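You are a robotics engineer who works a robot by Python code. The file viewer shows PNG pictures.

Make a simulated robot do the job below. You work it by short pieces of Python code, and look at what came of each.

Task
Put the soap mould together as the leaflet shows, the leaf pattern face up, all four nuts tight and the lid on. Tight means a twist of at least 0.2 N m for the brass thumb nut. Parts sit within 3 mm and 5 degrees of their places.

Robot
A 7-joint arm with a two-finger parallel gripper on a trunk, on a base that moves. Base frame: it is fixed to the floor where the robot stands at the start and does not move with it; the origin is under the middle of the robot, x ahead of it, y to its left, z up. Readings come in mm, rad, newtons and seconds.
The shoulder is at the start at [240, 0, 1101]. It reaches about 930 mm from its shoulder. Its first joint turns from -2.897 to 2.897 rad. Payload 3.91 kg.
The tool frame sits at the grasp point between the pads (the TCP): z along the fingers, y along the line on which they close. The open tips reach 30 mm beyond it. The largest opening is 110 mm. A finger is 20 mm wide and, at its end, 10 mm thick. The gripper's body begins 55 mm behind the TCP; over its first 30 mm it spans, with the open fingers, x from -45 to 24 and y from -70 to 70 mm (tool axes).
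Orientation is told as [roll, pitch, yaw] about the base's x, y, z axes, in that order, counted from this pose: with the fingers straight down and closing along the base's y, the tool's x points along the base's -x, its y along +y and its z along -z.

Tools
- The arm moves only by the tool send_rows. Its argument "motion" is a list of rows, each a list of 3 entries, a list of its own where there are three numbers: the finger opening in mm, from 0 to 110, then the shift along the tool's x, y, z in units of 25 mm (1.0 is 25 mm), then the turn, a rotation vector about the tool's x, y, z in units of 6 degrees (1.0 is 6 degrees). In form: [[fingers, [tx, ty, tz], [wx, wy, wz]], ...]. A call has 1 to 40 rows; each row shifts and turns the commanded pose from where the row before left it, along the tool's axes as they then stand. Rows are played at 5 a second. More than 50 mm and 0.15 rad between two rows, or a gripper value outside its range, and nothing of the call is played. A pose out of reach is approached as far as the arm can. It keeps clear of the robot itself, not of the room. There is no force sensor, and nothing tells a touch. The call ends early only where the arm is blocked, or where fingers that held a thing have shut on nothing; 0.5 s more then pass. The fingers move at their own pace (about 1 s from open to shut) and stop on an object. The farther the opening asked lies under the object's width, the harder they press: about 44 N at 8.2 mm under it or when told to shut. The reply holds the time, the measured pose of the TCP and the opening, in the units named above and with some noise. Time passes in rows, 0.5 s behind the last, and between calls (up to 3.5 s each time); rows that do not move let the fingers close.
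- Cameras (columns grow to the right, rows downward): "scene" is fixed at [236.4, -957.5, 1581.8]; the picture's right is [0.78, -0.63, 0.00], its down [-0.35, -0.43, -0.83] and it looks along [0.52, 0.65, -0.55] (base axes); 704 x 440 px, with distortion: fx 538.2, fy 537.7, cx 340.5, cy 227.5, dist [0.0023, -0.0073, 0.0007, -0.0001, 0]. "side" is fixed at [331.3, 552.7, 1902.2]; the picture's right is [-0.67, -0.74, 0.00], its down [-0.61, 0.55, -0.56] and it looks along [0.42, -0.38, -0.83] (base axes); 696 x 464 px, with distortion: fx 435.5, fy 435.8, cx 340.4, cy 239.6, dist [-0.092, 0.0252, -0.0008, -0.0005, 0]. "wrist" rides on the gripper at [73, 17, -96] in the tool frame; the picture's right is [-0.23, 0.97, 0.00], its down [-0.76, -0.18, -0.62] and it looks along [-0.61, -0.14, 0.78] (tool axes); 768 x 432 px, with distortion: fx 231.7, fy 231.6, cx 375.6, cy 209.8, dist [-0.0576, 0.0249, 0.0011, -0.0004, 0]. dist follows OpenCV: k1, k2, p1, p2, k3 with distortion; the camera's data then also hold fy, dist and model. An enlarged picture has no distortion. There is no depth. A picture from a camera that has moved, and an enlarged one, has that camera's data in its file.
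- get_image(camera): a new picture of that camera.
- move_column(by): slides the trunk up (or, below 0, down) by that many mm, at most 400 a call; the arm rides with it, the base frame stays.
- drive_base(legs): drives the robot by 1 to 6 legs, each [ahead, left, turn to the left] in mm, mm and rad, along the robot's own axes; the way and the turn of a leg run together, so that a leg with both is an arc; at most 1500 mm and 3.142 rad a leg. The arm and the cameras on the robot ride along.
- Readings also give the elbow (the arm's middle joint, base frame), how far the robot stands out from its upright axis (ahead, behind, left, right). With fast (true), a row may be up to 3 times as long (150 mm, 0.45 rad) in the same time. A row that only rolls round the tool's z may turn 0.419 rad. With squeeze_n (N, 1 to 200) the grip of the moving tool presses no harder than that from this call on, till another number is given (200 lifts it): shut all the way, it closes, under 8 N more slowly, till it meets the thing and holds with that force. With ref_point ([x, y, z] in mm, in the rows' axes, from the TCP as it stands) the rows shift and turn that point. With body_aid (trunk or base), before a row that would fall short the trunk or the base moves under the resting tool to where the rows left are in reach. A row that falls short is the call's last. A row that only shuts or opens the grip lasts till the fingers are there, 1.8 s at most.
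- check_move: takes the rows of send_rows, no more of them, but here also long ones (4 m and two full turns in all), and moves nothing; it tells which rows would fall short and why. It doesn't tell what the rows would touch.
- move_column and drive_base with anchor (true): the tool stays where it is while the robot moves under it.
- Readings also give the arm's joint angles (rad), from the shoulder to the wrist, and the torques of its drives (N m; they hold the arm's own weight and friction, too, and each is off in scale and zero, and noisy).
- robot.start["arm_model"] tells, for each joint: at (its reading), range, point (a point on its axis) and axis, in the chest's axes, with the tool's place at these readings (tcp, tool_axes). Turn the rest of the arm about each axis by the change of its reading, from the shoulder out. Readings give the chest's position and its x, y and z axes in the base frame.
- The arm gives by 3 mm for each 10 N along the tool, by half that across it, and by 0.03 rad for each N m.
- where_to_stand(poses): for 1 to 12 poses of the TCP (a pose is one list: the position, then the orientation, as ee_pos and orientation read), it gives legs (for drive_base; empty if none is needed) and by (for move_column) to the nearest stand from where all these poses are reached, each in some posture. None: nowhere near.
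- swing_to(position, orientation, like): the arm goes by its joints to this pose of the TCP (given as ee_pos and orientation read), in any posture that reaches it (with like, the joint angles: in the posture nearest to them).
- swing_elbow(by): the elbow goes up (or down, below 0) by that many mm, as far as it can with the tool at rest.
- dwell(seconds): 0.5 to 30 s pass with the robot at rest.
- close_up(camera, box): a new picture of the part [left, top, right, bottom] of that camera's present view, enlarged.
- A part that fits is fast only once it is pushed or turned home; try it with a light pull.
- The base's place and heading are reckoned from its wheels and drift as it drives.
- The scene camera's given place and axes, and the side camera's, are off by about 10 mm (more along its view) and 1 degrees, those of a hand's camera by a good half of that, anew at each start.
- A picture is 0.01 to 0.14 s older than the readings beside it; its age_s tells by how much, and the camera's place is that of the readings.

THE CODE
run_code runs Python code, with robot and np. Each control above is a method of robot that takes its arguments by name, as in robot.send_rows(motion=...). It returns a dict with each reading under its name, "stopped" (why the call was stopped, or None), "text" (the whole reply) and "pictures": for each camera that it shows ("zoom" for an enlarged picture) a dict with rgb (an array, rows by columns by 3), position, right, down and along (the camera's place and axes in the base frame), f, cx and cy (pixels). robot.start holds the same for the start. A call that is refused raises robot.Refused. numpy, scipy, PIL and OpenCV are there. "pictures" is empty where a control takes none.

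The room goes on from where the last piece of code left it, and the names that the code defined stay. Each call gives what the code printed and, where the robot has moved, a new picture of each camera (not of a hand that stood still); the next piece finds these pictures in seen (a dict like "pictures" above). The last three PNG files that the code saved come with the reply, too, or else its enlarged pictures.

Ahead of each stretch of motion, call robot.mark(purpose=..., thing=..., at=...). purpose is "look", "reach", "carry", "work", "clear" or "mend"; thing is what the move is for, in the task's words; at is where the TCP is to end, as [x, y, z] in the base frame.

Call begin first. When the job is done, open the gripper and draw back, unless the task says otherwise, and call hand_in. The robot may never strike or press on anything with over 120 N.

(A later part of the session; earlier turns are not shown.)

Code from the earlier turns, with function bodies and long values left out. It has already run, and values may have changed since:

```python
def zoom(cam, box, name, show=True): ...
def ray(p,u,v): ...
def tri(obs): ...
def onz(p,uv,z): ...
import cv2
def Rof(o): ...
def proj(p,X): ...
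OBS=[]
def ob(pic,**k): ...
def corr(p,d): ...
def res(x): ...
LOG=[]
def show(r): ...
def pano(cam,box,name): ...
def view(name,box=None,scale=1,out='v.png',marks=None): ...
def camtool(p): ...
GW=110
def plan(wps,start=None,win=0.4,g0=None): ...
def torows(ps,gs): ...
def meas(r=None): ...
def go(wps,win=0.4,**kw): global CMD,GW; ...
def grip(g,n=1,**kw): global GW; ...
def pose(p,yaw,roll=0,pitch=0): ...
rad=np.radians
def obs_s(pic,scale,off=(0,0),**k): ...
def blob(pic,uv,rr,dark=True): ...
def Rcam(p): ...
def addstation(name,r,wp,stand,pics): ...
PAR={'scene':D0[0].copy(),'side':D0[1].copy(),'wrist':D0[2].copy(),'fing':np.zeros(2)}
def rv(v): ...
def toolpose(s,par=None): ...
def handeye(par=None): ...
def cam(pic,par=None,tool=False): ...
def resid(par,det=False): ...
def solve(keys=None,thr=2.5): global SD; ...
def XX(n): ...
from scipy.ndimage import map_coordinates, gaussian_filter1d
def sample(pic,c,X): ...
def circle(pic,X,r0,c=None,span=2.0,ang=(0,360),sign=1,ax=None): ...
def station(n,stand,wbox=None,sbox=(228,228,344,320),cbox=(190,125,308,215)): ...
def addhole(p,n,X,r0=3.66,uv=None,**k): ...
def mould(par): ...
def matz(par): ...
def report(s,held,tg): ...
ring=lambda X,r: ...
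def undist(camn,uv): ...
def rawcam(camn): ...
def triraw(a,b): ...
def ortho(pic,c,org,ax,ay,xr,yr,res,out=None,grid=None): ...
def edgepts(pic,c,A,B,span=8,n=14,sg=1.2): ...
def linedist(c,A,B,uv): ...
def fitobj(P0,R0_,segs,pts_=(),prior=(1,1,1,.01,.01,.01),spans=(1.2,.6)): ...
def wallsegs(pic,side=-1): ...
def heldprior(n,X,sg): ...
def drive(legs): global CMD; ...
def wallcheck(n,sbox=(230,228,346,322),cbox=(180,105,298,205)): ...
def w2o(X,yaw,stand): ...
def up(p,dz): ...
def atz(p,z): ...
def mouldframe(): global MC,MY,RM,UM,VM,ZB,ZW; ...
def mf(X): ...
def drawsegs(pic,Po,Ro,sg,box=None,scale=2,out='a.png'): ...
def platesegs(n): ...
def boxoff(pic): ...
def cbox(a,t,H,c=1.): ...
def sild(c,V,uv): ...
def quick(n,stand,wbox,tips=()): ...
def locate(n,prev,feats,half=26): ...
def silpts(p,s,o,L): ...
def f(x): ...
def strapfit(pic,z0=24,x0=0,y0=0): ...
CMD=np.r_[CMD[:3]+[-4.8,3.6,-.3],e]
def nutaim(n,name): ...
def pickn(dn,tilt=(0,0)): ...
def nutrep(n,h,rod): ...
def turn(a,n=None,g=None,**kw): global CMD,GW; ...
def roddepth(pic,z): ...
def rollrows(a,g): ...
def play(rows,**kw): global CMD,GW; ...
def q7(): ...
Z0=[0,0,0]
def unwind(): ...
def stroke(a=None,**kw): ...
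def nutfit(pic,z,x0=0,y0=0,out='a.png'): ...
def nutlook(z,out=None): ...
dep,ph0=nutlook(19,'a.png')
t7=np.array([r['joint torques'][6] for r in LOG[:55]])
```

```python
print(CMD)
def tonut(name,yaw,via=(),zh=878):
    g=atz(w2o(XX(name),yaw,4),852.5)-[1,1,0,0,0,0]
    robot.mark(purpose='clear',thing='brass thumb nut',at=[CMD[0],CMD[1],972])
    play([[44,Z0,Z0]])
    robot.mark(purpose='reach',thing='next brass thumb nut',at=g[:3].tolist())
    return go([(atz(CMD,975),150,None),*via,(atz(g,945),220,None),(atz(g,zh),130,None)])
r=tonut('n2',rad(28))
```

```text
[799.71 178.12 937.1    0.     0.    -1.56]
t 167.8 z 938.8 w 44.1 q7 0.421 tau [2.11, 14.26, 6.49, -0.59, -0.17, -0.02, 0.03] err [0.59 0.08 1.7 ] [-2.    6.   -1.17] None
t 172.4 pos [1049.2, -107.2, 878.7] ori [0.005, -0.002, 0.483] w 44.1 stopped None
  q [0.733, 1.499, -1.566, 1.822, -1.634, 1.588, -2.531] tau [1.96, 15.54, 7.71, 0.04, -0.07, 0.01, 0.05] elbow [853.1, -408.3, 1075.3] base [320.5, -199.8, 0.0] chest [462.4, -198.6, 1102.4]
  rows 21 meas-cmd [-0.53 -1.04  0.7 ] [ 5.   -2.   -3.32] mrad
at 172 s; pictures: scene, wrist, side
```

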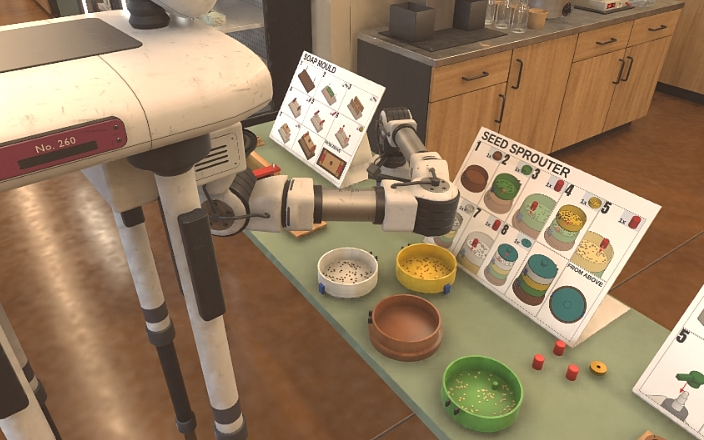

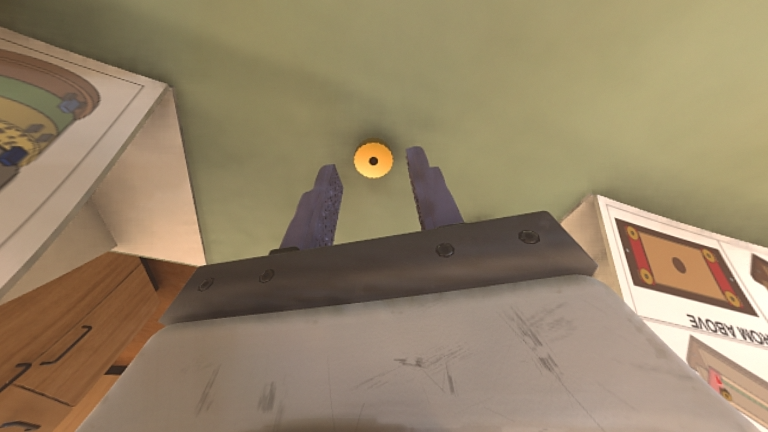

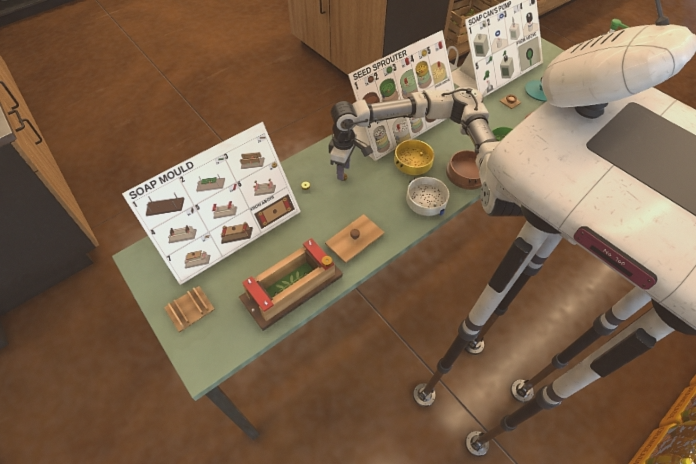

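```python
dn=nutaim('31','n2'); assert np.abs(dn[:2]).max()<4
pickn(dn-[.5,.5,0])
T=w2o(XX('Ct'),rad(73),4)-[.7,.7,0,0,0,0]
robot.mark(purpose='carry',thing='second brass thumb nut',at=[T[0],T[1],942])
r=go([(atz(CMD,895),150,None),(atz(T,974)+[25,-40,0,0,0,-.05],220,None),(atz(T,969),120,None),(atz(T,952.6),45,None)])
```

```text
31 readings differ [ 1.02  1.22 -0.91] [-0.17 -0.47 -0.3 ]
  nut hole [-1.15 -0.01 44.83] 3.35 0.039 rim [-1.15 -0.02 44.83] 13.54 0.164
pred [-1.47  0.58 44.83] nut - tcp (world) [  1.01   0.76 -44.83] tilt [-0.33  5.27]
t 173.5 pos [1050.4, -105.6, 852.0] ori [0.005, -0.002, 0.483] w 44.1 stopped None
  q [0.731, 1.45, -1.597, 1.813, -1.689, 1.569, -2.534] tau [1.92, 15.75, 7.48, 0.95, -0.11, -0.07, -0.04] elbow [851.9, -408.1, 1060.4] base [320.5, -199.8, 0.0] chest [461.2, -199.2, 1105.4]
  rows 4 meas-cmd [ 0.17  0.3  -0.37] [ 5.   -2.   -3.32] mrad
t 174.8 pos [1050.4, -105.6, 851.9] ori [0.005, -0.002, 0.483] w 25.1 stopped None
  q [0.731, 1.45, -1.597, 1.813, -1.691, 1.569, -2.534] tau [2.29, 15.72, 7.25, 1.08, 0.0, 0.03, -0.05] elbow [851.9, -408.1, 1060.4] base [320.5, -199.8, 0.0] chest [461.3, -199.3, 1105.4]
  meas-cmd [ 0.17  0.3  -0.47] [ 5.   -2.   -3.32] mrad
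t 177.9 pos [878.3, 173.9, 953.1] ori [0.003, -0.008, 1.264] w 25.1 stopped None
  q [0.065, 1.607, -1.459, 1.848, -1.506, 1.66, -2.615] tau [2.38, 15.87, 7.45, 0.54, -0.07, -0.03, -0.02] elbow [922.7, -184.4, 1121.9] base [320.5, -199.8, 0.0] chest [462.3, -198.8, 1105.3]
  rows 14 meas-cmd [1.16 0.49 0.5 ] [ 3.   -8.   -7.71] mrad
at 178 s; pictures: scene, wrist, side, a.png
```

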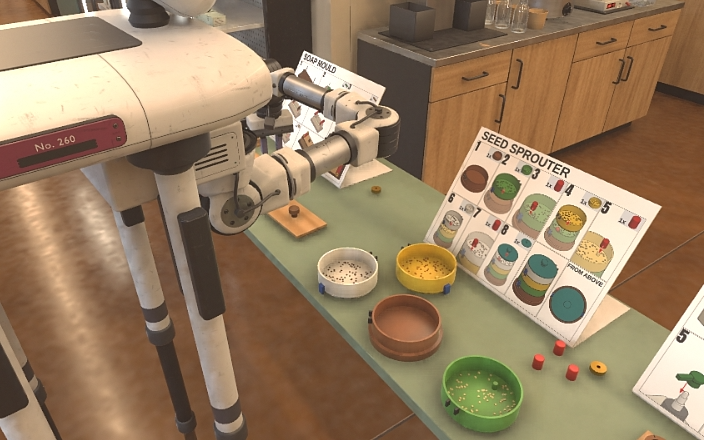

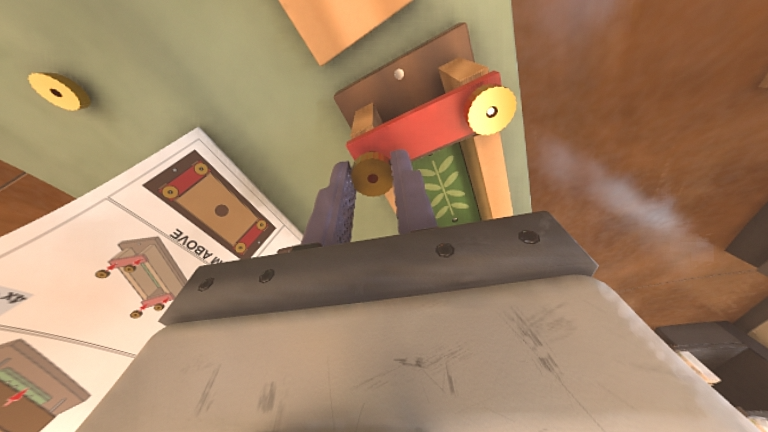

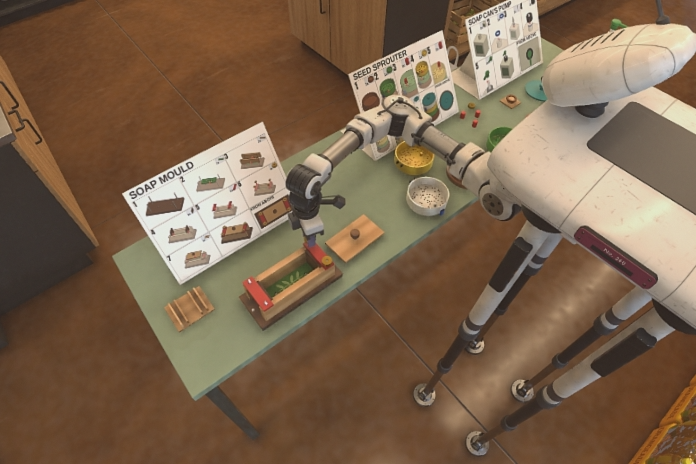

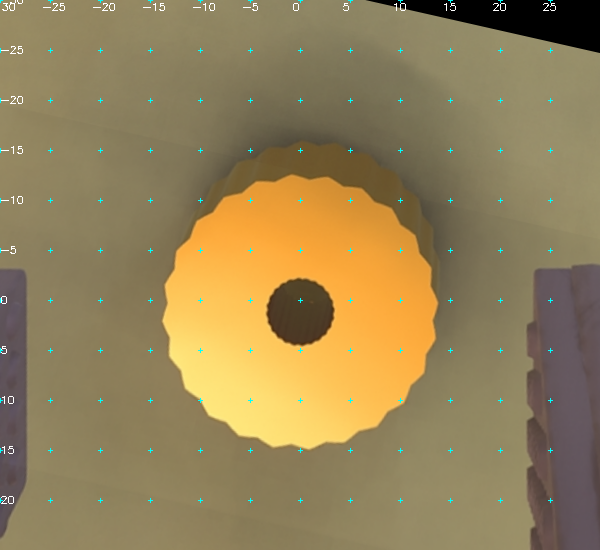

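```python
def findcirc(pic,k,r0,search=3.):
    c=cam(pic); X=XX(k); h_=r0+search+.5; res=.05
    im=cv2.GaussianBlur(ortho(pic,c,X,[1,0,0],[0,1,0],(-h_,h_),(-h_,h_),res).astype(np.float32),(0,0),2.5)
    gx,gy=cv2.Sobel(im,-1,1,0),cv2.Sobel(im,-1,0,1); n=int((r0+.3)/res); yy,xx=np.mgrid[-n:n+1,-n:n+1]*res; rr=np.hypot(xx,yy)+1e-9; w=np.exp(-((rr-r0)/.08)**2)
    m=sum((cv2.matchTemplate(gx[...,i].copy(),(w*xx/rr).astype(np.float32),cv2.TM_CCORR)+cv2.matchTemplate(gy[...,i].copy(),(w*yy/rr).astype(np.float32),cv2.TM_CCORR))**2 for i in range(3))
    i,j=np.unravel_index(m.argmax(),m.shape); Xn=X+[(j+n)*res-h_,(i+n)*res-h_,0]
    Xn,rr,e,b=circle(pic,Xn,r0,c,span=.3,sign=1 if k[0] in 'Mn' else 0); print(' ',pic,k,'r',rr,'e',e,'shift',Xn-X)
    OBS[:]=[o for o in OBS if not(o[0]==pic and o[1]==k)]; OBS.append((pic,k,b)); return b
RAD=dict(At=2.02,Bt=2.02,Ct=2.02,Dt=2.02,s1=3.92,s2=3.92,M1=3.7,M2=3.7,n1=3.36)
def nuthover(n,h,rod,feats,box):
    quick(n,4,box); hn,b=nutfit('W'+n,19.0,out=None); heldprior(h,hn,[1,.3,.6]); OBS.append(('W'+n,h,b))
    mk=[findcirc('W'+n,k,RAD[k]) for k in feats]; solve(['T'+n,'H'+h],thr=9)
    print([(k,e.round(1)) for p,k,e,s in resid(PAR,True) if p[1:]==n]); view('W'+n,scale=.6,out='a.png',marks=mk+[b]); return nutrep(n,h,rod)
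d=nuthover('32','hn2','Ct',['Dt','s2','M1'],[320,55,530,235])
```

```text
32 readings differ [-0.85  1.94  0.21] [ 1.02 -0.19  2.12]
  nut hole [-0.02  0.04 19.  ] 3.34 0.039 rim [-0.03  0.05 19.  ] 13.45 0.178
  W32 Dt r 2.0 e 0.006 shift [0.05 0.05 0.  ]
  W32 s2 r 3.86 e 0.041 shift [0.25 0.2  0.  ]
  W32 M1 r 3.71 e 0.066 shift [ 0.06 -0.63  0.  ]
chi2 204.2 n 811 p 9
[('hn2', array([-0.,  0.])), ('Dt', array([-1.9,  0.1])), ('s2', array([ 0.7, -1.5])), ('M1', array([0.2, 0.4]))]
in hand [-0.02  0.04 19.  ] T [-0.02 -0.28  0.54  0.93  0.59  0.07] tool [876.82 173.68 953.74] rod tip - nut bottom [ 0.04 -0.85 -3.5 ] tilt [-0.97  9.97]
at 178 s; pictures: a.png
```

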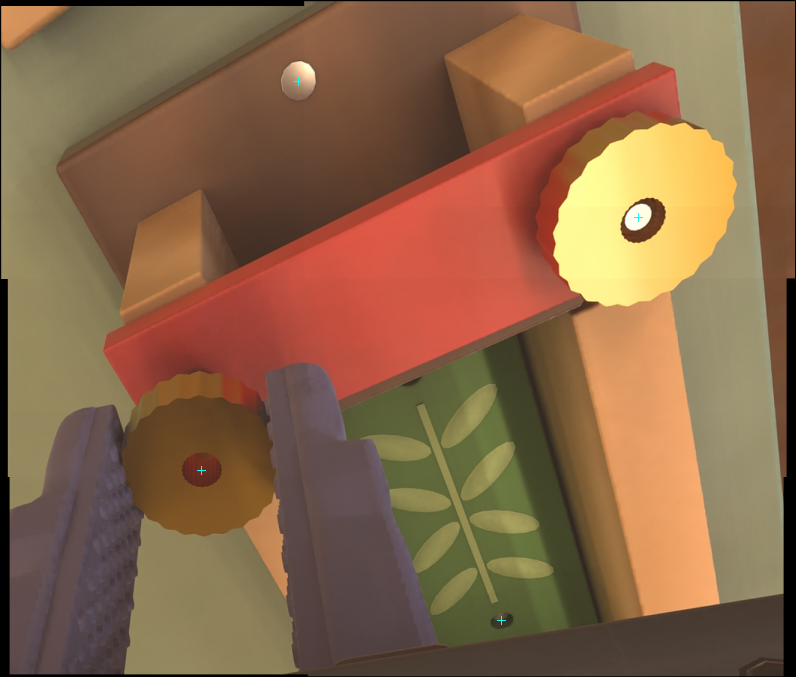

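```python
def seton(d,dr=(0,0)):
    e0=(meas()-CMD)[2]; c0=CMD+[d[0],d[1],0,dr[0],dr[1],0]
    go([(up(c0,d[2]+2),10,None),(up(c0,d[2]-4),20,None)],win=.2)
    if (meas()-CMD)[2]-e0>2.2: print('not entering'); return False
    go([(up(c0,d[2]-10.3),20,None)],win=.2); return True
ok=seton(d-[.2,.15,0],(-.001,.004)); dep,ph0=nutlook(19,'a.png')
```

```text
t 179.2 pos [878.4, 173.2, 946.7] ori [-0.001, 0.003, 1.266] w 25.1 stopped None
  q [0.061, 1.604, -1.471, 1.848, -1.511, 1.66, -2.611] tau [1.67, 15.14, 6.9, -0.54, -0.12, 0.05, -0.09] elbow [920.6, -182.4, 1118.1] base [320.5, -199.8, 0.0] chest [462.3, -198.9, 1105.3]
  rows 4 meas-cmd [1.42 0.79 1.6 ] [ 0.   -1.   -5.71] mrad
t 180.0 pos [878.4, 173.2, 942.6] ori [0.001, 0.001, 1.266] w 25.1 stopped None
  q [0.061, 1.597, -1.48, 1.847, -1.518, 1.653, -2.613] tau [1.04, 13.77, 5.33, 0.22, 0.07, 0.14, -0.08] elbow [921.4, -182.7, 1118.6] base [320.5, -199.8, 0.0] chest [462.1, -199.0, 1105.4]
  rows 3 meas-cmd [1.42 0.79 3.8 ] [ 2.   -3.   -5.71] mrad
  nut hole [ 0.02  0.01 19.  ] 3.33 0.046 rim [ 0.05  0.04 19.  ] 13.46 0.174
N112 rod tip depth 5.94 knurl phase deg -4.1
at 180 s; pictures: scene, wrist, side, a.png
```

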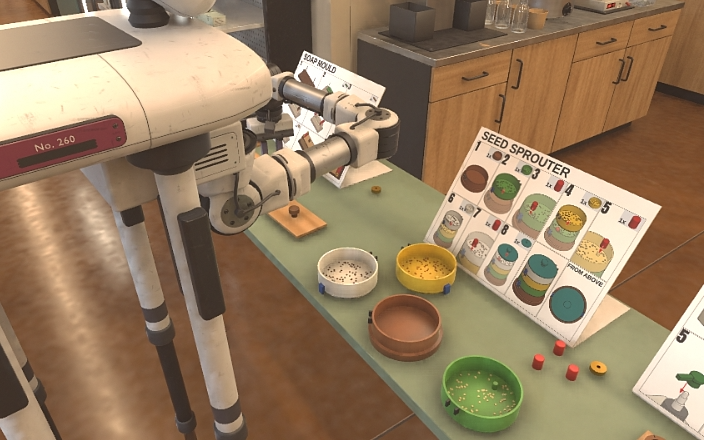

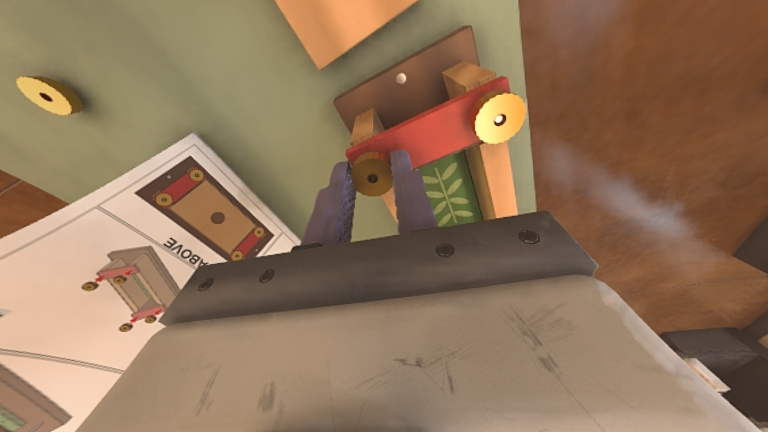

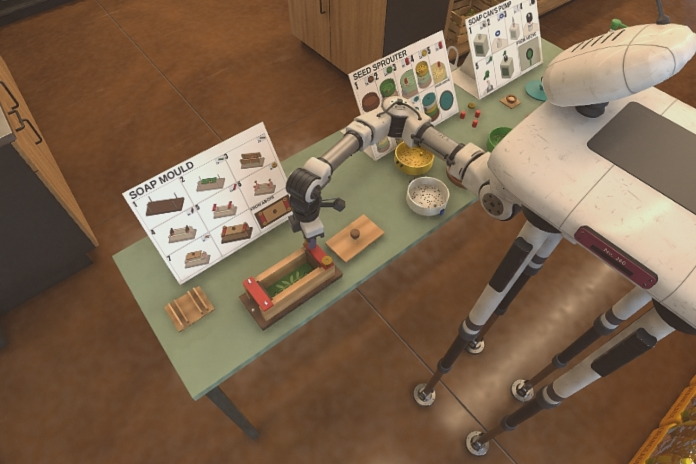

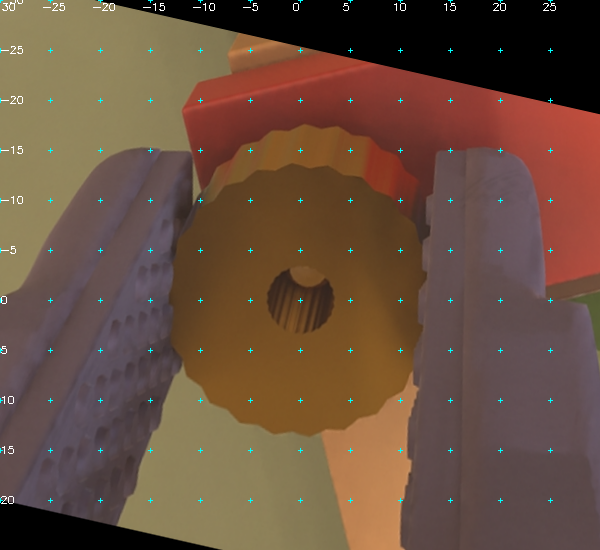

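```python
A300=rad(300)
def back(): return [[38,Z0,Z0],[38,[0,0,.6/25],[0,0,-.14/rad(6)]]]+rollrows(-(A300-.14),38)
def screw(thing):
    robot.mark(purpose='work',thing=thing,at=[CMD[0],CMD[1],938])
    play(rollrows(A300,0)); dep,ph=nutlook(19,'a.png'); assert 4.8<dep<5.45
    for i in range(4):
        play(back()+[[0,Z0,Z0]]+rollrows(A300 if i<3 else 4.45,0)); d2,ph=nutlook(19,'a.png')
        assert .5<dep-d2<1.1; dep=d2
    return ph
ph0=screw('second brass thumb nut')
```

```text
t 183.2 z 942.8 w 25.1 q7 2.604 tau [1.61, 14.63, 5.04, 0.57, 0.28, 0.37, 0.04] err [1.82 0.49 4.  ] [-4.96  2.13 -0.92] None
  nut hole [ 0.05  0.01 19.  ] 3.33 0.041 rim [ 0.08 -0.01 19.  ] 13.46 0.184
N113 rod tip depth 5.08 knurl phase deg -4.3
t 191.1 z 938.2 w 25.1 q7 2.613 tau [2.01, 15.22, 6.76, -0.54, 0.56, 0.41, -0.01] err [ 1.12  0.79 -0.  ] [-3.96 -2.87 -8.92] None
  nut hole [-1.15 -0.25 19.  ] 3.37 0.042 rim [-1.16 -0.26 19.  ] 13.54 0.116
N114 rod tip depth 4.32 knurl phase deg -4.7
t 199.4 z 938.3 w 25.1 q7 2.604 tau [2.39, 17.27, 9.35, -0.47, -0.2, 0.09, -0.04] err [1.72 0.99 0.7 ] [-0.96 -1.87 -1.92] None
  nut hole [-1.42 -0.3  19.  ] 3.4 0.039 rim [-1.34 -0.39 19.  ] 13.68 0.169
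N115 rod tip depth 3.48 knurl phase deg -4.0
t 207.2 z 939.6 w 25.1 q7 2.604 tau [1.8, 15.55, 7.11, -0.56, -0.15, 0.18, -0.08] err [1.62 1.49 2.6 ] [-2.96 -3.87 -1.92] None
  nut hole [-0.28  0.01 19.  ] 3.35 0.042 rim [-0.32 -0.13 19.  ] 13.38 0.181
N116 rod tip depth 2.58 knurl phase deg -3.9
t 214.9 z 940.1 w 25.1 q7 1.826 tau [2.67, 15.48, 6.46, -0.17, 0.46, 0.32, 0.19] err [1.22 1.6  3.7 ] [-5.12  3.07 -1.9 ] None
  nut hole [ 0.    0.02 19.  ] 3.36 0.034 rim [-0.01 -0.18 19.  ] 13.41 0.177
N117 rod tip depth 1.88 knurl phase deg -4.0
at 215 s; pictures: scene, wrist, side, a.png
```

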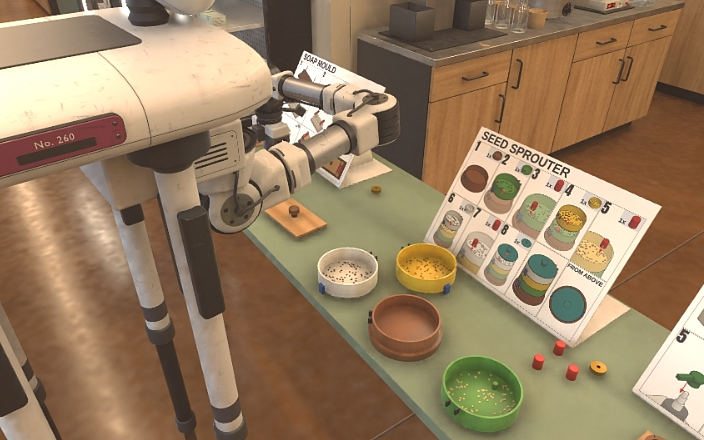

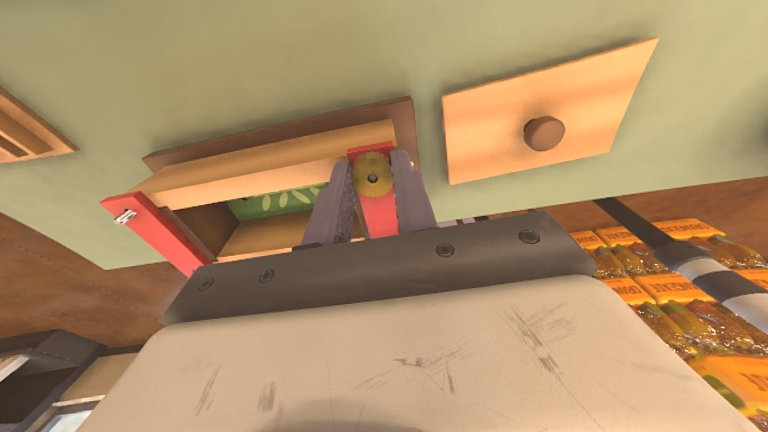

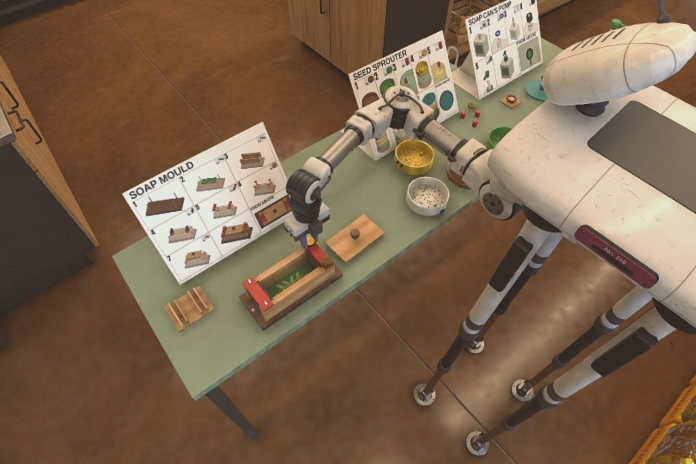

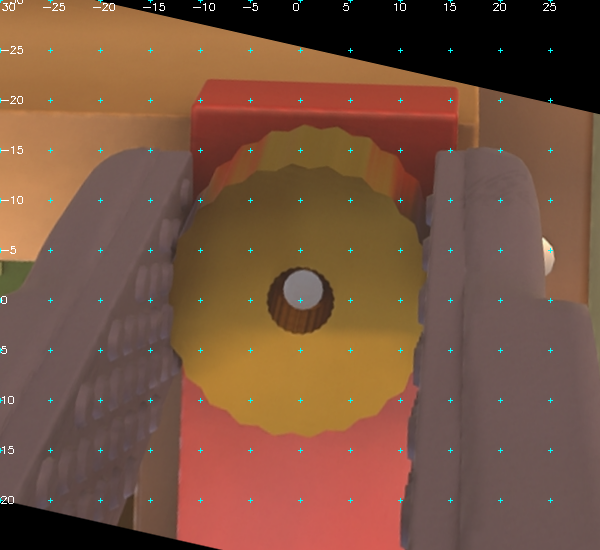

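```python
r=play(rollrows(.15,0)+rollrows(.15,0)); dep,ph=nutlook(19,'a.png')
```

```text
t 216.1 z 940.0 w 25.2 q7 2.121 tau [1.34, 14.84, 5.98, -1.18, -0.01, 0.19, 0.23] err [1.02 1.5  3.6 ] [-3.96  2.85  5.1 ] None
  nut hole [ 0.1   0.02 19.  ] 3.35 0.04 rim [ 0.07  0.02 19.  ] 13.4 0.145
N118 rod tip depth 1.86 knurl phase deg -6.0
at 216 s; pictures: scene, wrist, side, a.png
```

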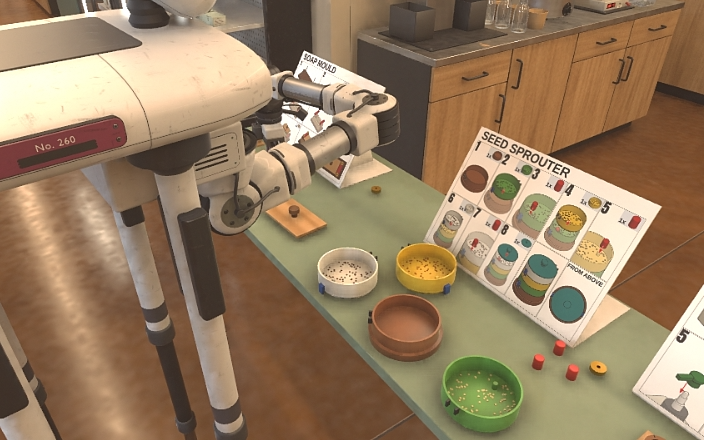

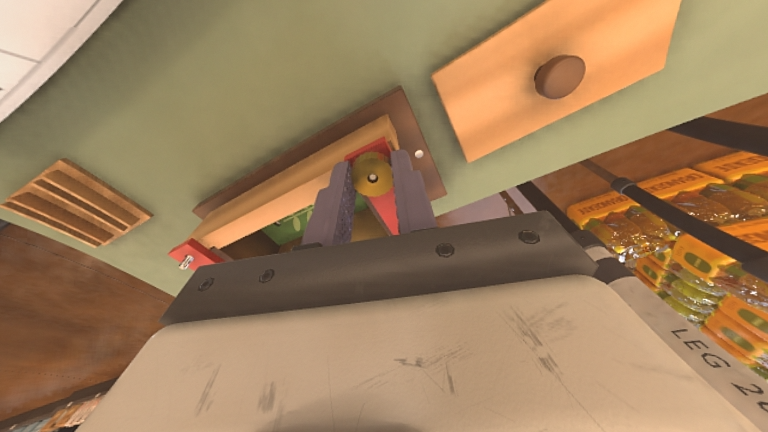

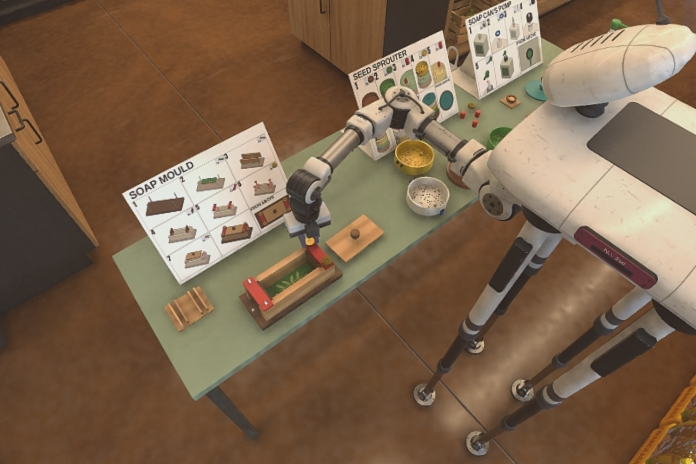

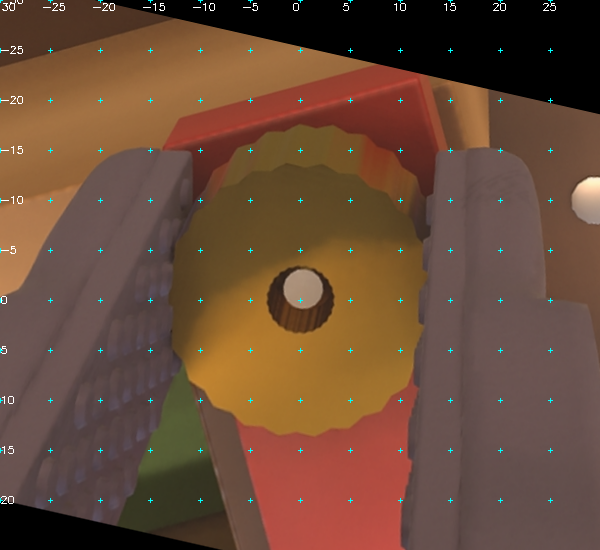

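```python
r=play(rollrows(.10,0)); dep,ph=nutlook(19,'a.png')
```

```text
t 216.7 z 940.0 w 25.6 q7 2.213 tau [1.85, 14.91, 5.53, -0.66, -0.04, -0.07, 0.5] err [0.82 1.6  3.6 ] [-4.83  5.46 10.09] None
  nut hole [ 0.28 -0.01 19.  ] 3.35 0.037 rim [ 0.24 -0.05 19.  ] 13.54 0.115
N119 rod tip depth 1.88 knurl phase deg -7.3
at 217 s; pictures: scene, wrist, side, a.png
```

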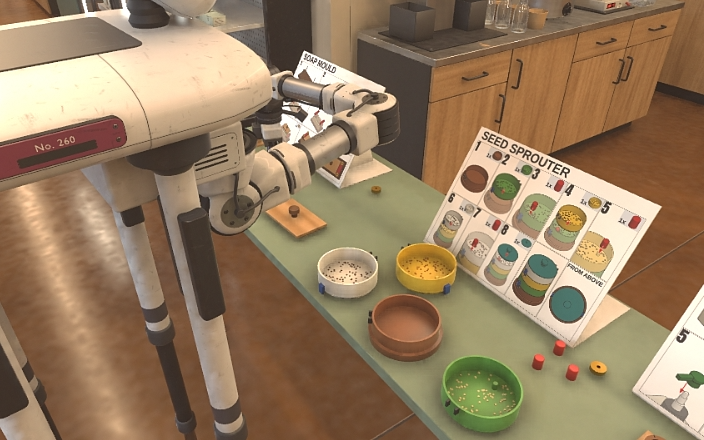

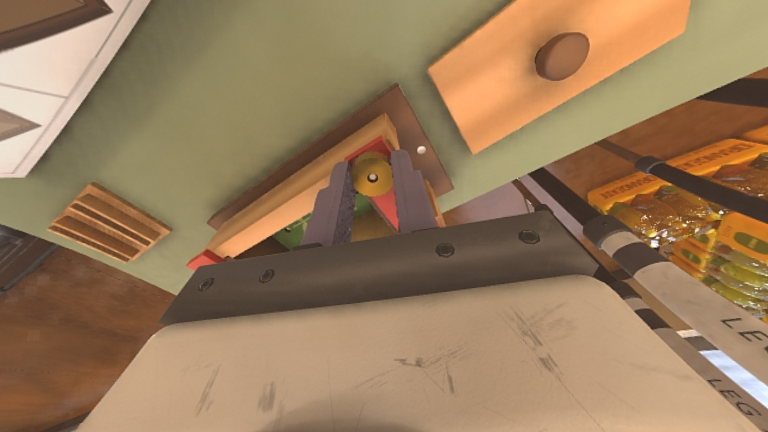

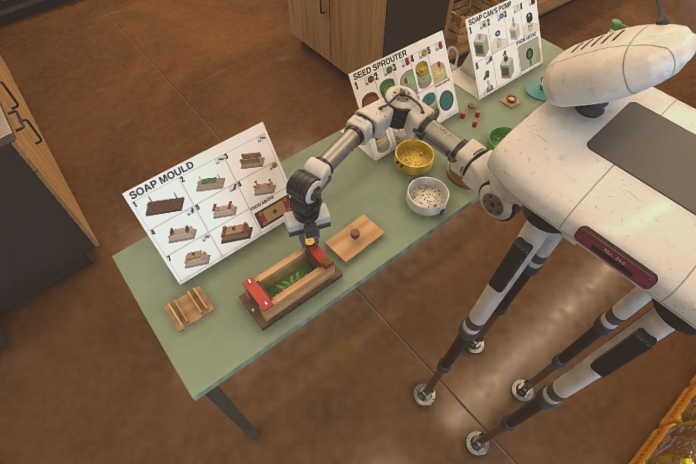

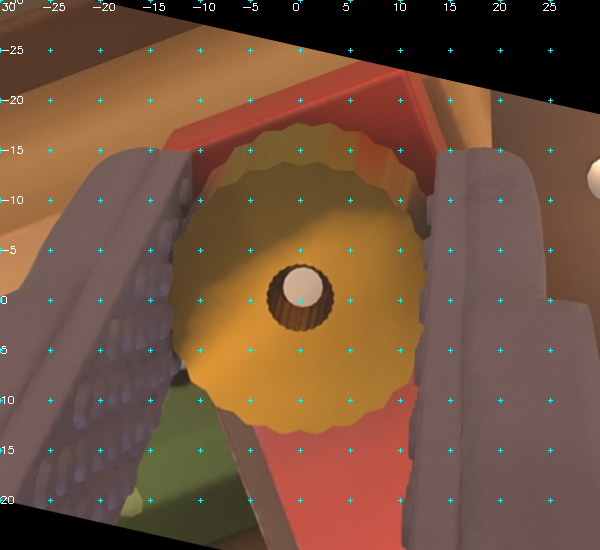

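```python
print(CMD, np.degrees(CMD[5]))
via=[(pose([1030,14,965],rad(-262)),220,None)]
g=atz(w2o(XX('n1'),rad(-267),4),852.5)
rows,ps=plan([(atz(CMD,975),150,None),*via,(atz(g,945),220,None),(g,130,None)]); t=robot.check_move(motion=rows)['text']; print(t); assert 'every row' in t
r=tonut('n1',rad(-267),via,zh=885)
```

```text
[876.98 172.4  936.4    0.     0.    -3.58] -205.02035325447997
every row is in reach
t 217.4 z 938.9 w 44.3 q7 2.222 tau [1.8, 14.99, 7.23, -0.32, -0.09, 0.03, 0.04] err [0.52 1.8  2.5 ] [-7.83  2.46  1.09] None
t 220.9 pos [1105.0, 9.6, 884.8] ori [0.003, -0.001, 1.625] w 44.3 stopped None
  q [0.367, 1.648, -1.688, 1.47, -1.478, 1.463, 2.615] tau [2.55, 18.9, 6.84, -0.15, 0.01, 0.14, 0.0] elbow [909.5, -293.4, 1123.5] base [320.5, -199.8, 0.0] chest [462.6, -198.3, 1103.8]
  rows 15 meas-cmd [ 1.82 -0.22 -0.2 ] [ 3.   -1.    4.22] mrad
at 221 s; pictures: scene, wrist, side
```

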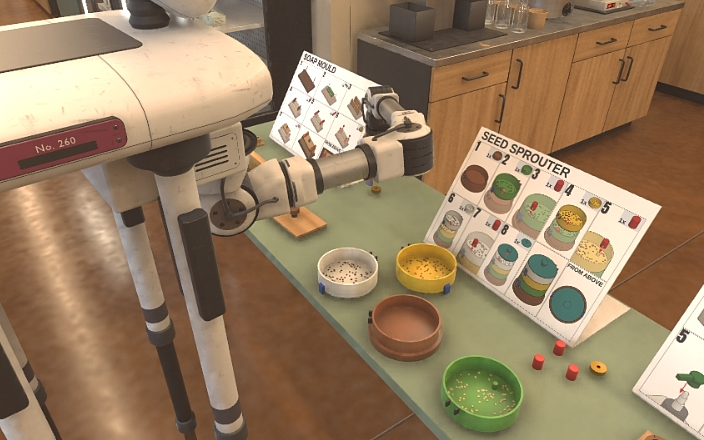

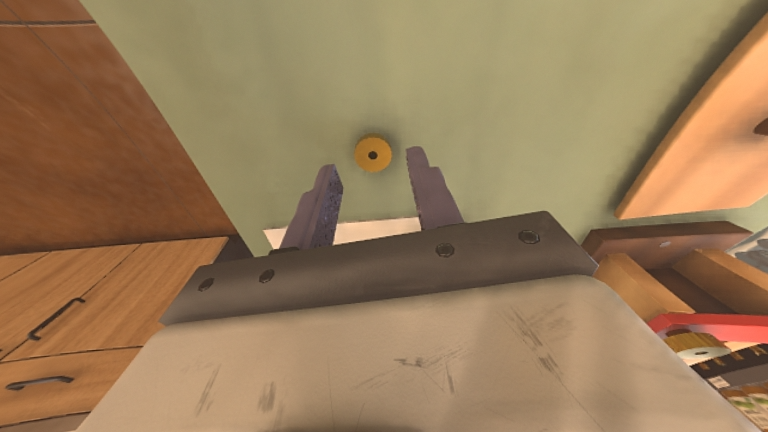

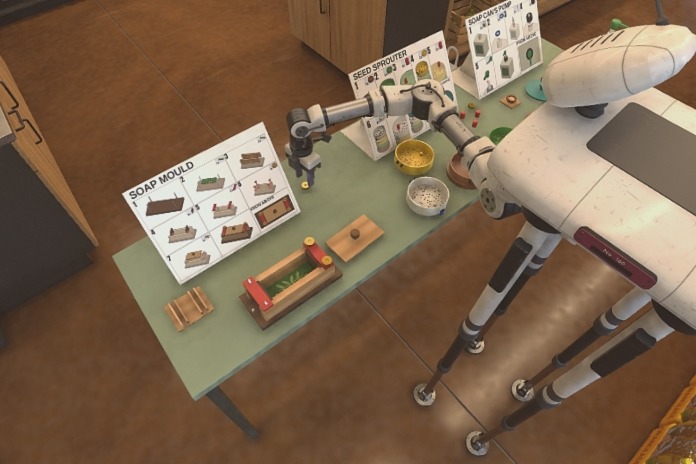

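```python
import inspect
WR=[0.70]
def plan(wps,start=None,win=0.4,g0=None):
    cur=np.array(CMD if start is None else start,float); dt=0.01; g=GW if g0 is None else g0
    path=[cur]; gs=[g]
    for pose_,v,gg in wps:
        pose_=np.array(pose_,float); g=g if gg is None else gg
        T=max(np.linalg.norm(pose_[:3]-cur[:3])/v, np.linalg.norm(pose_[3:]-cur[3:])/WR[0], 0.05)
        n=int(np.ceil(T/dt))
        for i in range(1,n+1): path.append(cur+(pose_-cur)*i/n); gs.append(g)
        cur=pose_
    k=max(1,int(win/dt)); path=np.array([path[0]]*k+path+[path[-1]]*k)
    sm=np.array([path[i:i+k+1].mean(0) for i in range(len(path)-k)])
    gs=[gs[1]]*(k//2+1)+gs[1:]+[gs[-1]]*k
    n=int(np.ceil((len(sm)-1)*dt/0.2)); idx=np.linspace(0,len(sm)-1,n+1).round().astype(int)
    return torows(sm[idx],[gs[i] for i in idx[1:]]), sm[idx]
dn=nutaim('33','n1'); assert np.abs(dn[:2]).max()<4
pickn(dn-[.3,.3,0])
T=w2o(XX('At'),rad(61),4)-[1,1,0,0,0,0]
robot.mark(purpose='carry',thing='third brass thumb nut',at=[T[0],T[1],942])
wp=[(atz(CMD,880),120,None),(pose([1020,5,950],rad(-255)),200,None),(pose([960,120,985],rad(-150)),200,None),(atz(T,982),200,None),(atz(T,969),80,None),(atz(T,953.5),45,None)]
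WR[0]=1.6
try:
    rows,ps=plan(wp); t=robot.check_move(motion=rows)['text']; print(len(rows),t); assert 'every row' in t
    r=go(wp,fast=True)
finally: WR[0]=.7
```

```text
33 readings differ [-2.66  2.73  0.08] [ 3.32 -0.55  1.8 ]
  nut hole [ 0.18 -0.18 51.39] 3.35 0.039 rim [ 0.18 -0.18 51.39] 13.53 0.066
pred [ 0.31 -0.64 51.39] nut - tcp (world) [  0.05  -0.04 -51.39] tilt [-2.78  2.49]
t 222.2 pos [1105.0, 10.2, 854.0] ori [0.001, -0.001, 1.625] w 44.3 stopped None
  q [0.361, 1.609, -1.724, 1.463, -1.513, 1.421, 2.616] tau [1.68, 18.3, 7.5, -0.5, -0.07, 0.05, 0.0] elbow [912.5, -291.5, 1110.2] base [320.5, -199.8, 0.0] chest [462.6, -198.3, 1103.8]
  rows 4 meas-cmd [2.07 0.72 1.19] [ 1.   -1.    4.22] mrad
t 223.4 pos [1105.0, 10.1, 853.9] ori [0.002, -0.003, 1.618] w 25.4 stopped None
  q [0.361, 1.609, -1.724, 1.463, -1.513, 1.421, 2.621] tau [1.7, 18.14, 7.36, -0.08, -0.04, 0.07, 0.01] elbow [912.5, -291.5, 1110.2] base [320.5, -199.8, 0.0] chest [462.6, -198.3, 1103.8]
  meas-cmd [2.07 0.62 1.09] [ 2.   -3.   -2.78] mrad
26 every row is in reach
t 229.0 pos [891.4, 367.1, 955.1] ori [0.006, -0.009, 1.058] w 25.4 stopped None
  q [-0.504, 1.632, -1.497, 1.068, -1.552, 1.656, -2.621] tau [1.07, 21.45, 6.58, 0.31, -0.12, 0.0, 0.01] elbow [858.5, 6.7, 1127.7] base [320.5, -199.8, 0.0] chest [462.5, -200.3, 1101.1]
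  rows 26 meas-cmd [2.37 0.27 1.6 ] [ 6.   -9.   -4.28] mrad
at 229 s; pictures: scene, wrist, side, a.png
```

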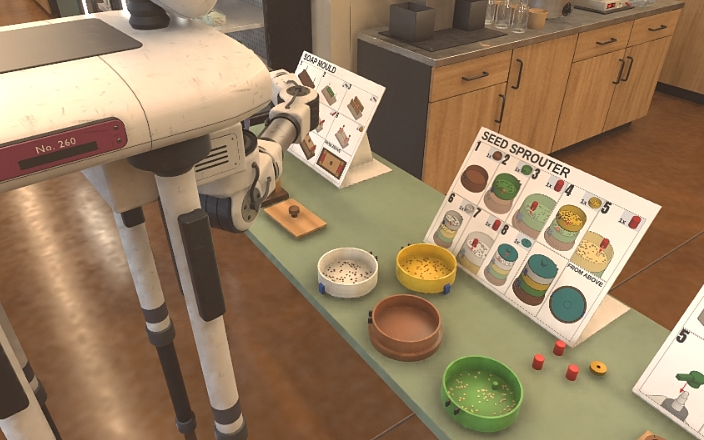

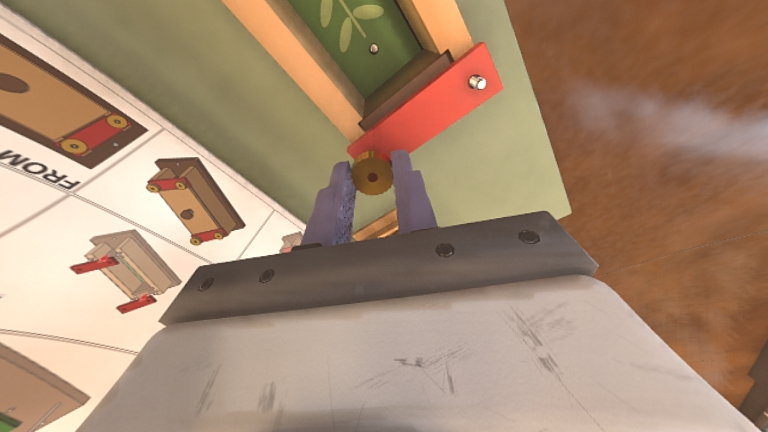

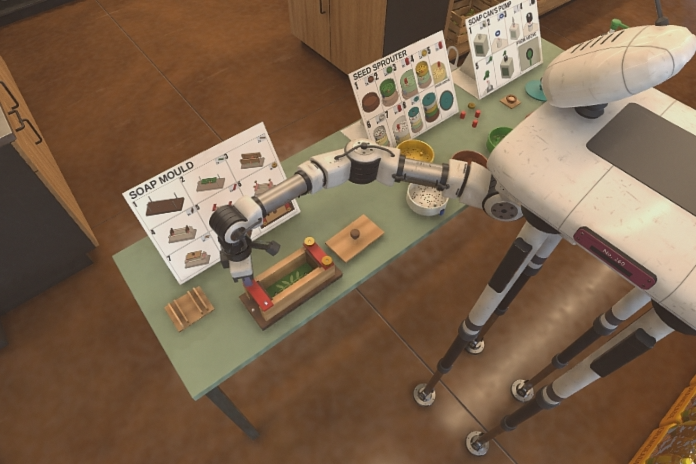

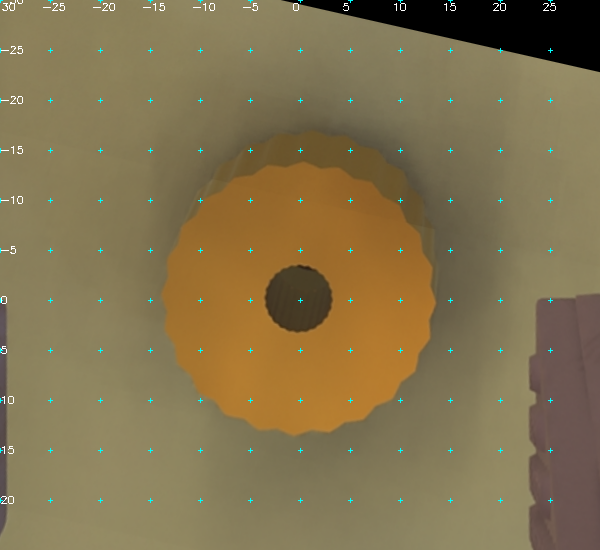

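```python
def nutsize(pic,z,X=None):
    ct=cam(pic,tool=True); Xn,b=nutfit(pic,z,out=None); out=[]
    a=np.linspace(0,2*np.pi,720,endpoint=False); dirs=np.c_[np.cos(a),np.sin(a),0*a]; rr=np.arange(12.9,14.2,.02)
    v=sample(pic,ct,Xn+dirs[:,None]*rr[None,:,None]); R_=rr[np.linalg.norm(gaussian_filter1d(v,5,axis=1,order=1,mode='nearest'),axis=2).argmax(1)]
    m1=np.abs(a-np.pi)<rad(30); m2=(a<rad(30))|(a>2*np.pi-rad(30))
    rr2=np.arange(2.9,3.8,.02); v=sample(pic,ct,Xn+dirs[:,None]*rr2[None,:,None]); R2=rr2[gaussian_filter1d(v.sum(2),5,axis=1,order=1,mode='nearest').argmax(1)]
    print(pic,z,'rim',round((R_[m1].mean()+R_[m2].mean())/2,3),'bore',round(R2.mean(),3))
for p,z in (('W24',45.15),('W31',44.83),('W33',51.39),('W27',18.85),('W30',16.8)): nutsize(p,z)
station('34',4,[320,30,500,212],sbox=(215,245,331,322),cbox=None); nutsize('W34',20.5)
def nuthover2(n,h,rod,feats,z):
    hn,b=nutfit('W'+n,z,out=None); heldprior(h,hn,[1,.3,.4]); OBS.append(('W'+n,h,b))
    mk=[findcirc('W'+n,k,RAD[k]) for k in feats]; solve(['T'+n,'H'+h],thr=9)
    print([(k,e.round(1)) for p,k,e,s in resid(PAR,True) if p[1:]==n]); view('W'+n,scale=.6,out='a.png',marks=mk+[b]); return nutrep(n,h,rod)
d=nuthover2('34','hn3','At',['Bt','M1'],20.5)
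Pp,Rr=toolpose('34'); view('S34',box=[50,80,400,400],scale=2.2,out='b.png',marks=proj(cam('S34'),np.array([Pp+Rr@PAR['Hhn3'],XX('At')])))
```

```text
nut hole [ 0.94 -0.58 45.15] 3.36 0.038 rim [ 0.94 -0.59 45.15] 13.47 0.045
W24 45.15 rim 13.521 bore 3.359
  nut hole [-1.14 -0.01 44.83] 3.35 0.038 rim [-1.14 -0.01 44.83] 13.54 0.152
W31 44.83 rim 13.518 bore 3.35
  nut hole [ 0.18 -0.18 51.39] 3.35 0.037 rim [ 0.18 -0.18 51.39] 13.53 0.063
W33 51.39 rim 13.447 bore 3.344
  nut hole [ 0.29 -0.07 18.85] 3.35 0.038 rim [ 0.31 -0.11 18.85] 13.42 0.116
W27 18.85 rim 13.499 bore 3.321
  nut hole [ 0.08  0.13 16.8 ] 3.36 0.038 rim [ 0.09  0.13 16.8 ] 13.49 0.048
W30 16.8 rim 13.542 bore 3.317
34 readings differ [-2.15  1.71  0.32] [-0.91 -0.22  0.4 ]
  nut hole [-0.02 -0.05 20.5 ] 3.35 0.04 rim [ 0.03 -0.07 20.5 ] 13.48 0.17
W34 20.5 rim 13.464 bore 3.354
  nut hole [-0.02 -0.05 20.5 ] 3.35 0.04 rim [ 0.03 -0.07 20.5 ] 13.48 0.17
  W34 Bt r 2.01 e 0.009 shift [-0.15 -0.32  0.  ]
  W34 M1 r 3.77 e 0.044 shift [-0.08 -0.    0.  ]
chi2 222.3 n 834 p 9
[('hn3', array([-0., -0.])), ('Bt', array([0. , 1.9])), ('M1', array([-0. , -0.3]))]
in hand [-0.02 -0.05 20.5 ] T [ 0.16  0.04  0.24 -0.43  0.44 -0.5 ] tool [888.98 367.11 955.5 ] rod tip - nut bottom [-0.46 -0.5  -3.8 ] tilt [-1.17  9.9 ]
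at 229 s; pictures: a.png, b.png
```

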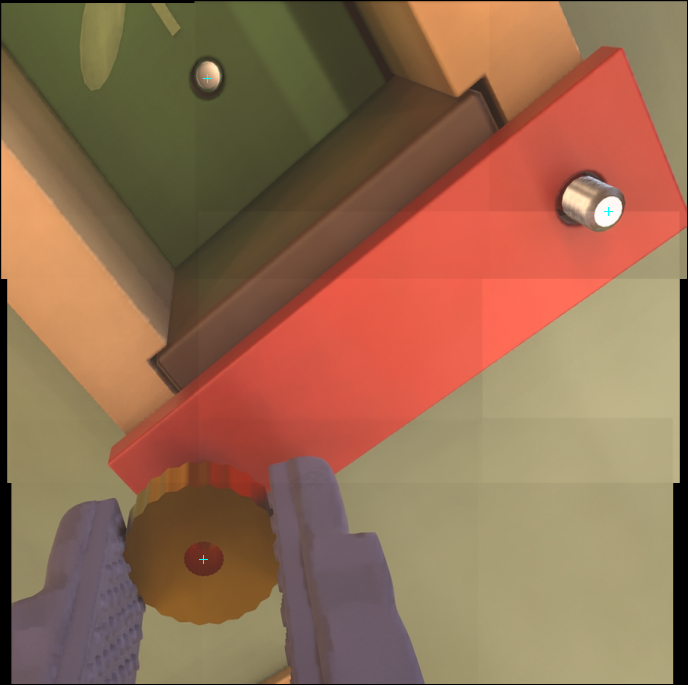

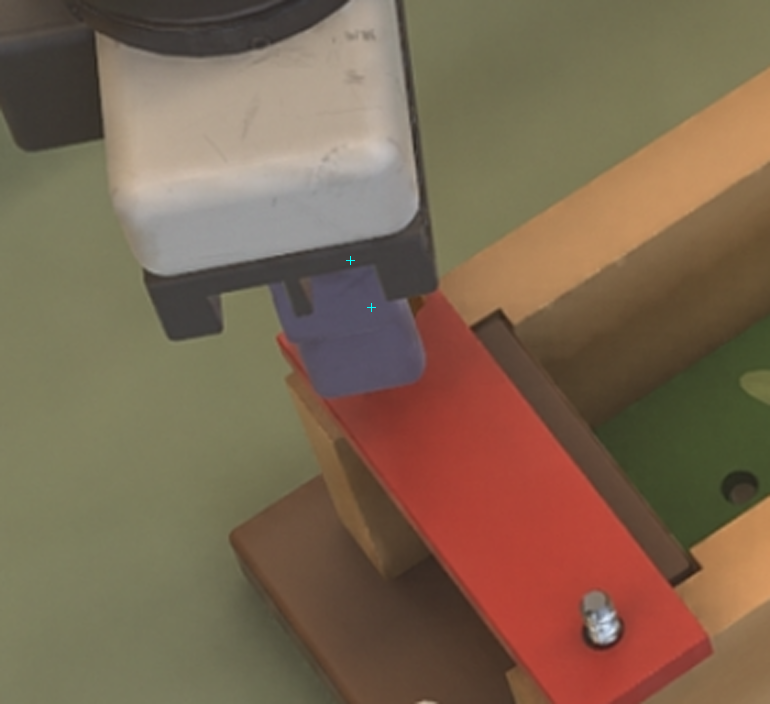

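```python
ok=seton(d-[.15,.1,0],(-.002,.003)); dep,ph0=nutlook(20.5,'a.png')
```

```text
t 230.0 pos [890.4, 367.1, 947.2] ori [-0.002, 0.003, 1.059] w 25.4 stopped None
  q [-0.51, 1.623, -1.508, 1.063, -1.555, 1.656, -2.62] tau [1.07, 20.93, 6.11, 0.37, 0.02, -0.04, 0.05] elbow [861.3, 11.9, 1124.0] base [320.5, -199.8, 0.0] chest [462.4, -200.3, 1101.1]
  rows 4 meas-cmd [1.98 0.87 1.5 ] [ 0.   -0.   -3.28] mrad
t 230.9 pos [890.6, 366.9, 943.5] ori [-0.005, 0.0, 1.056] w 25.3 stopped None
  q [-0.506, 1.618, -1.511, 1.07, -1.56, 1.648, -2.618] tau [1.19, 18.0, 5.1, 0.9, 0.52, 0.59, 0.06] elbow [856.8, 5.9, 1118.7] base [320.5, -199.8, 0.0] chest [462.3, -200.4, 1101.3]
  rows 3 meas-cmd [2.18 0.67 4.1 ] [-3.   -3.   -6.28] mrad
  nut hole [-0.01 -0.05 20.5 ] 3.35 0.041 rim [ 0.01 -0.03 20.5 ] 13.42 0.137
N120 rod tip depth 5.92 knurl phase deg 1.0
at 231 s; pictures: scene, wrist, side, a.png
```

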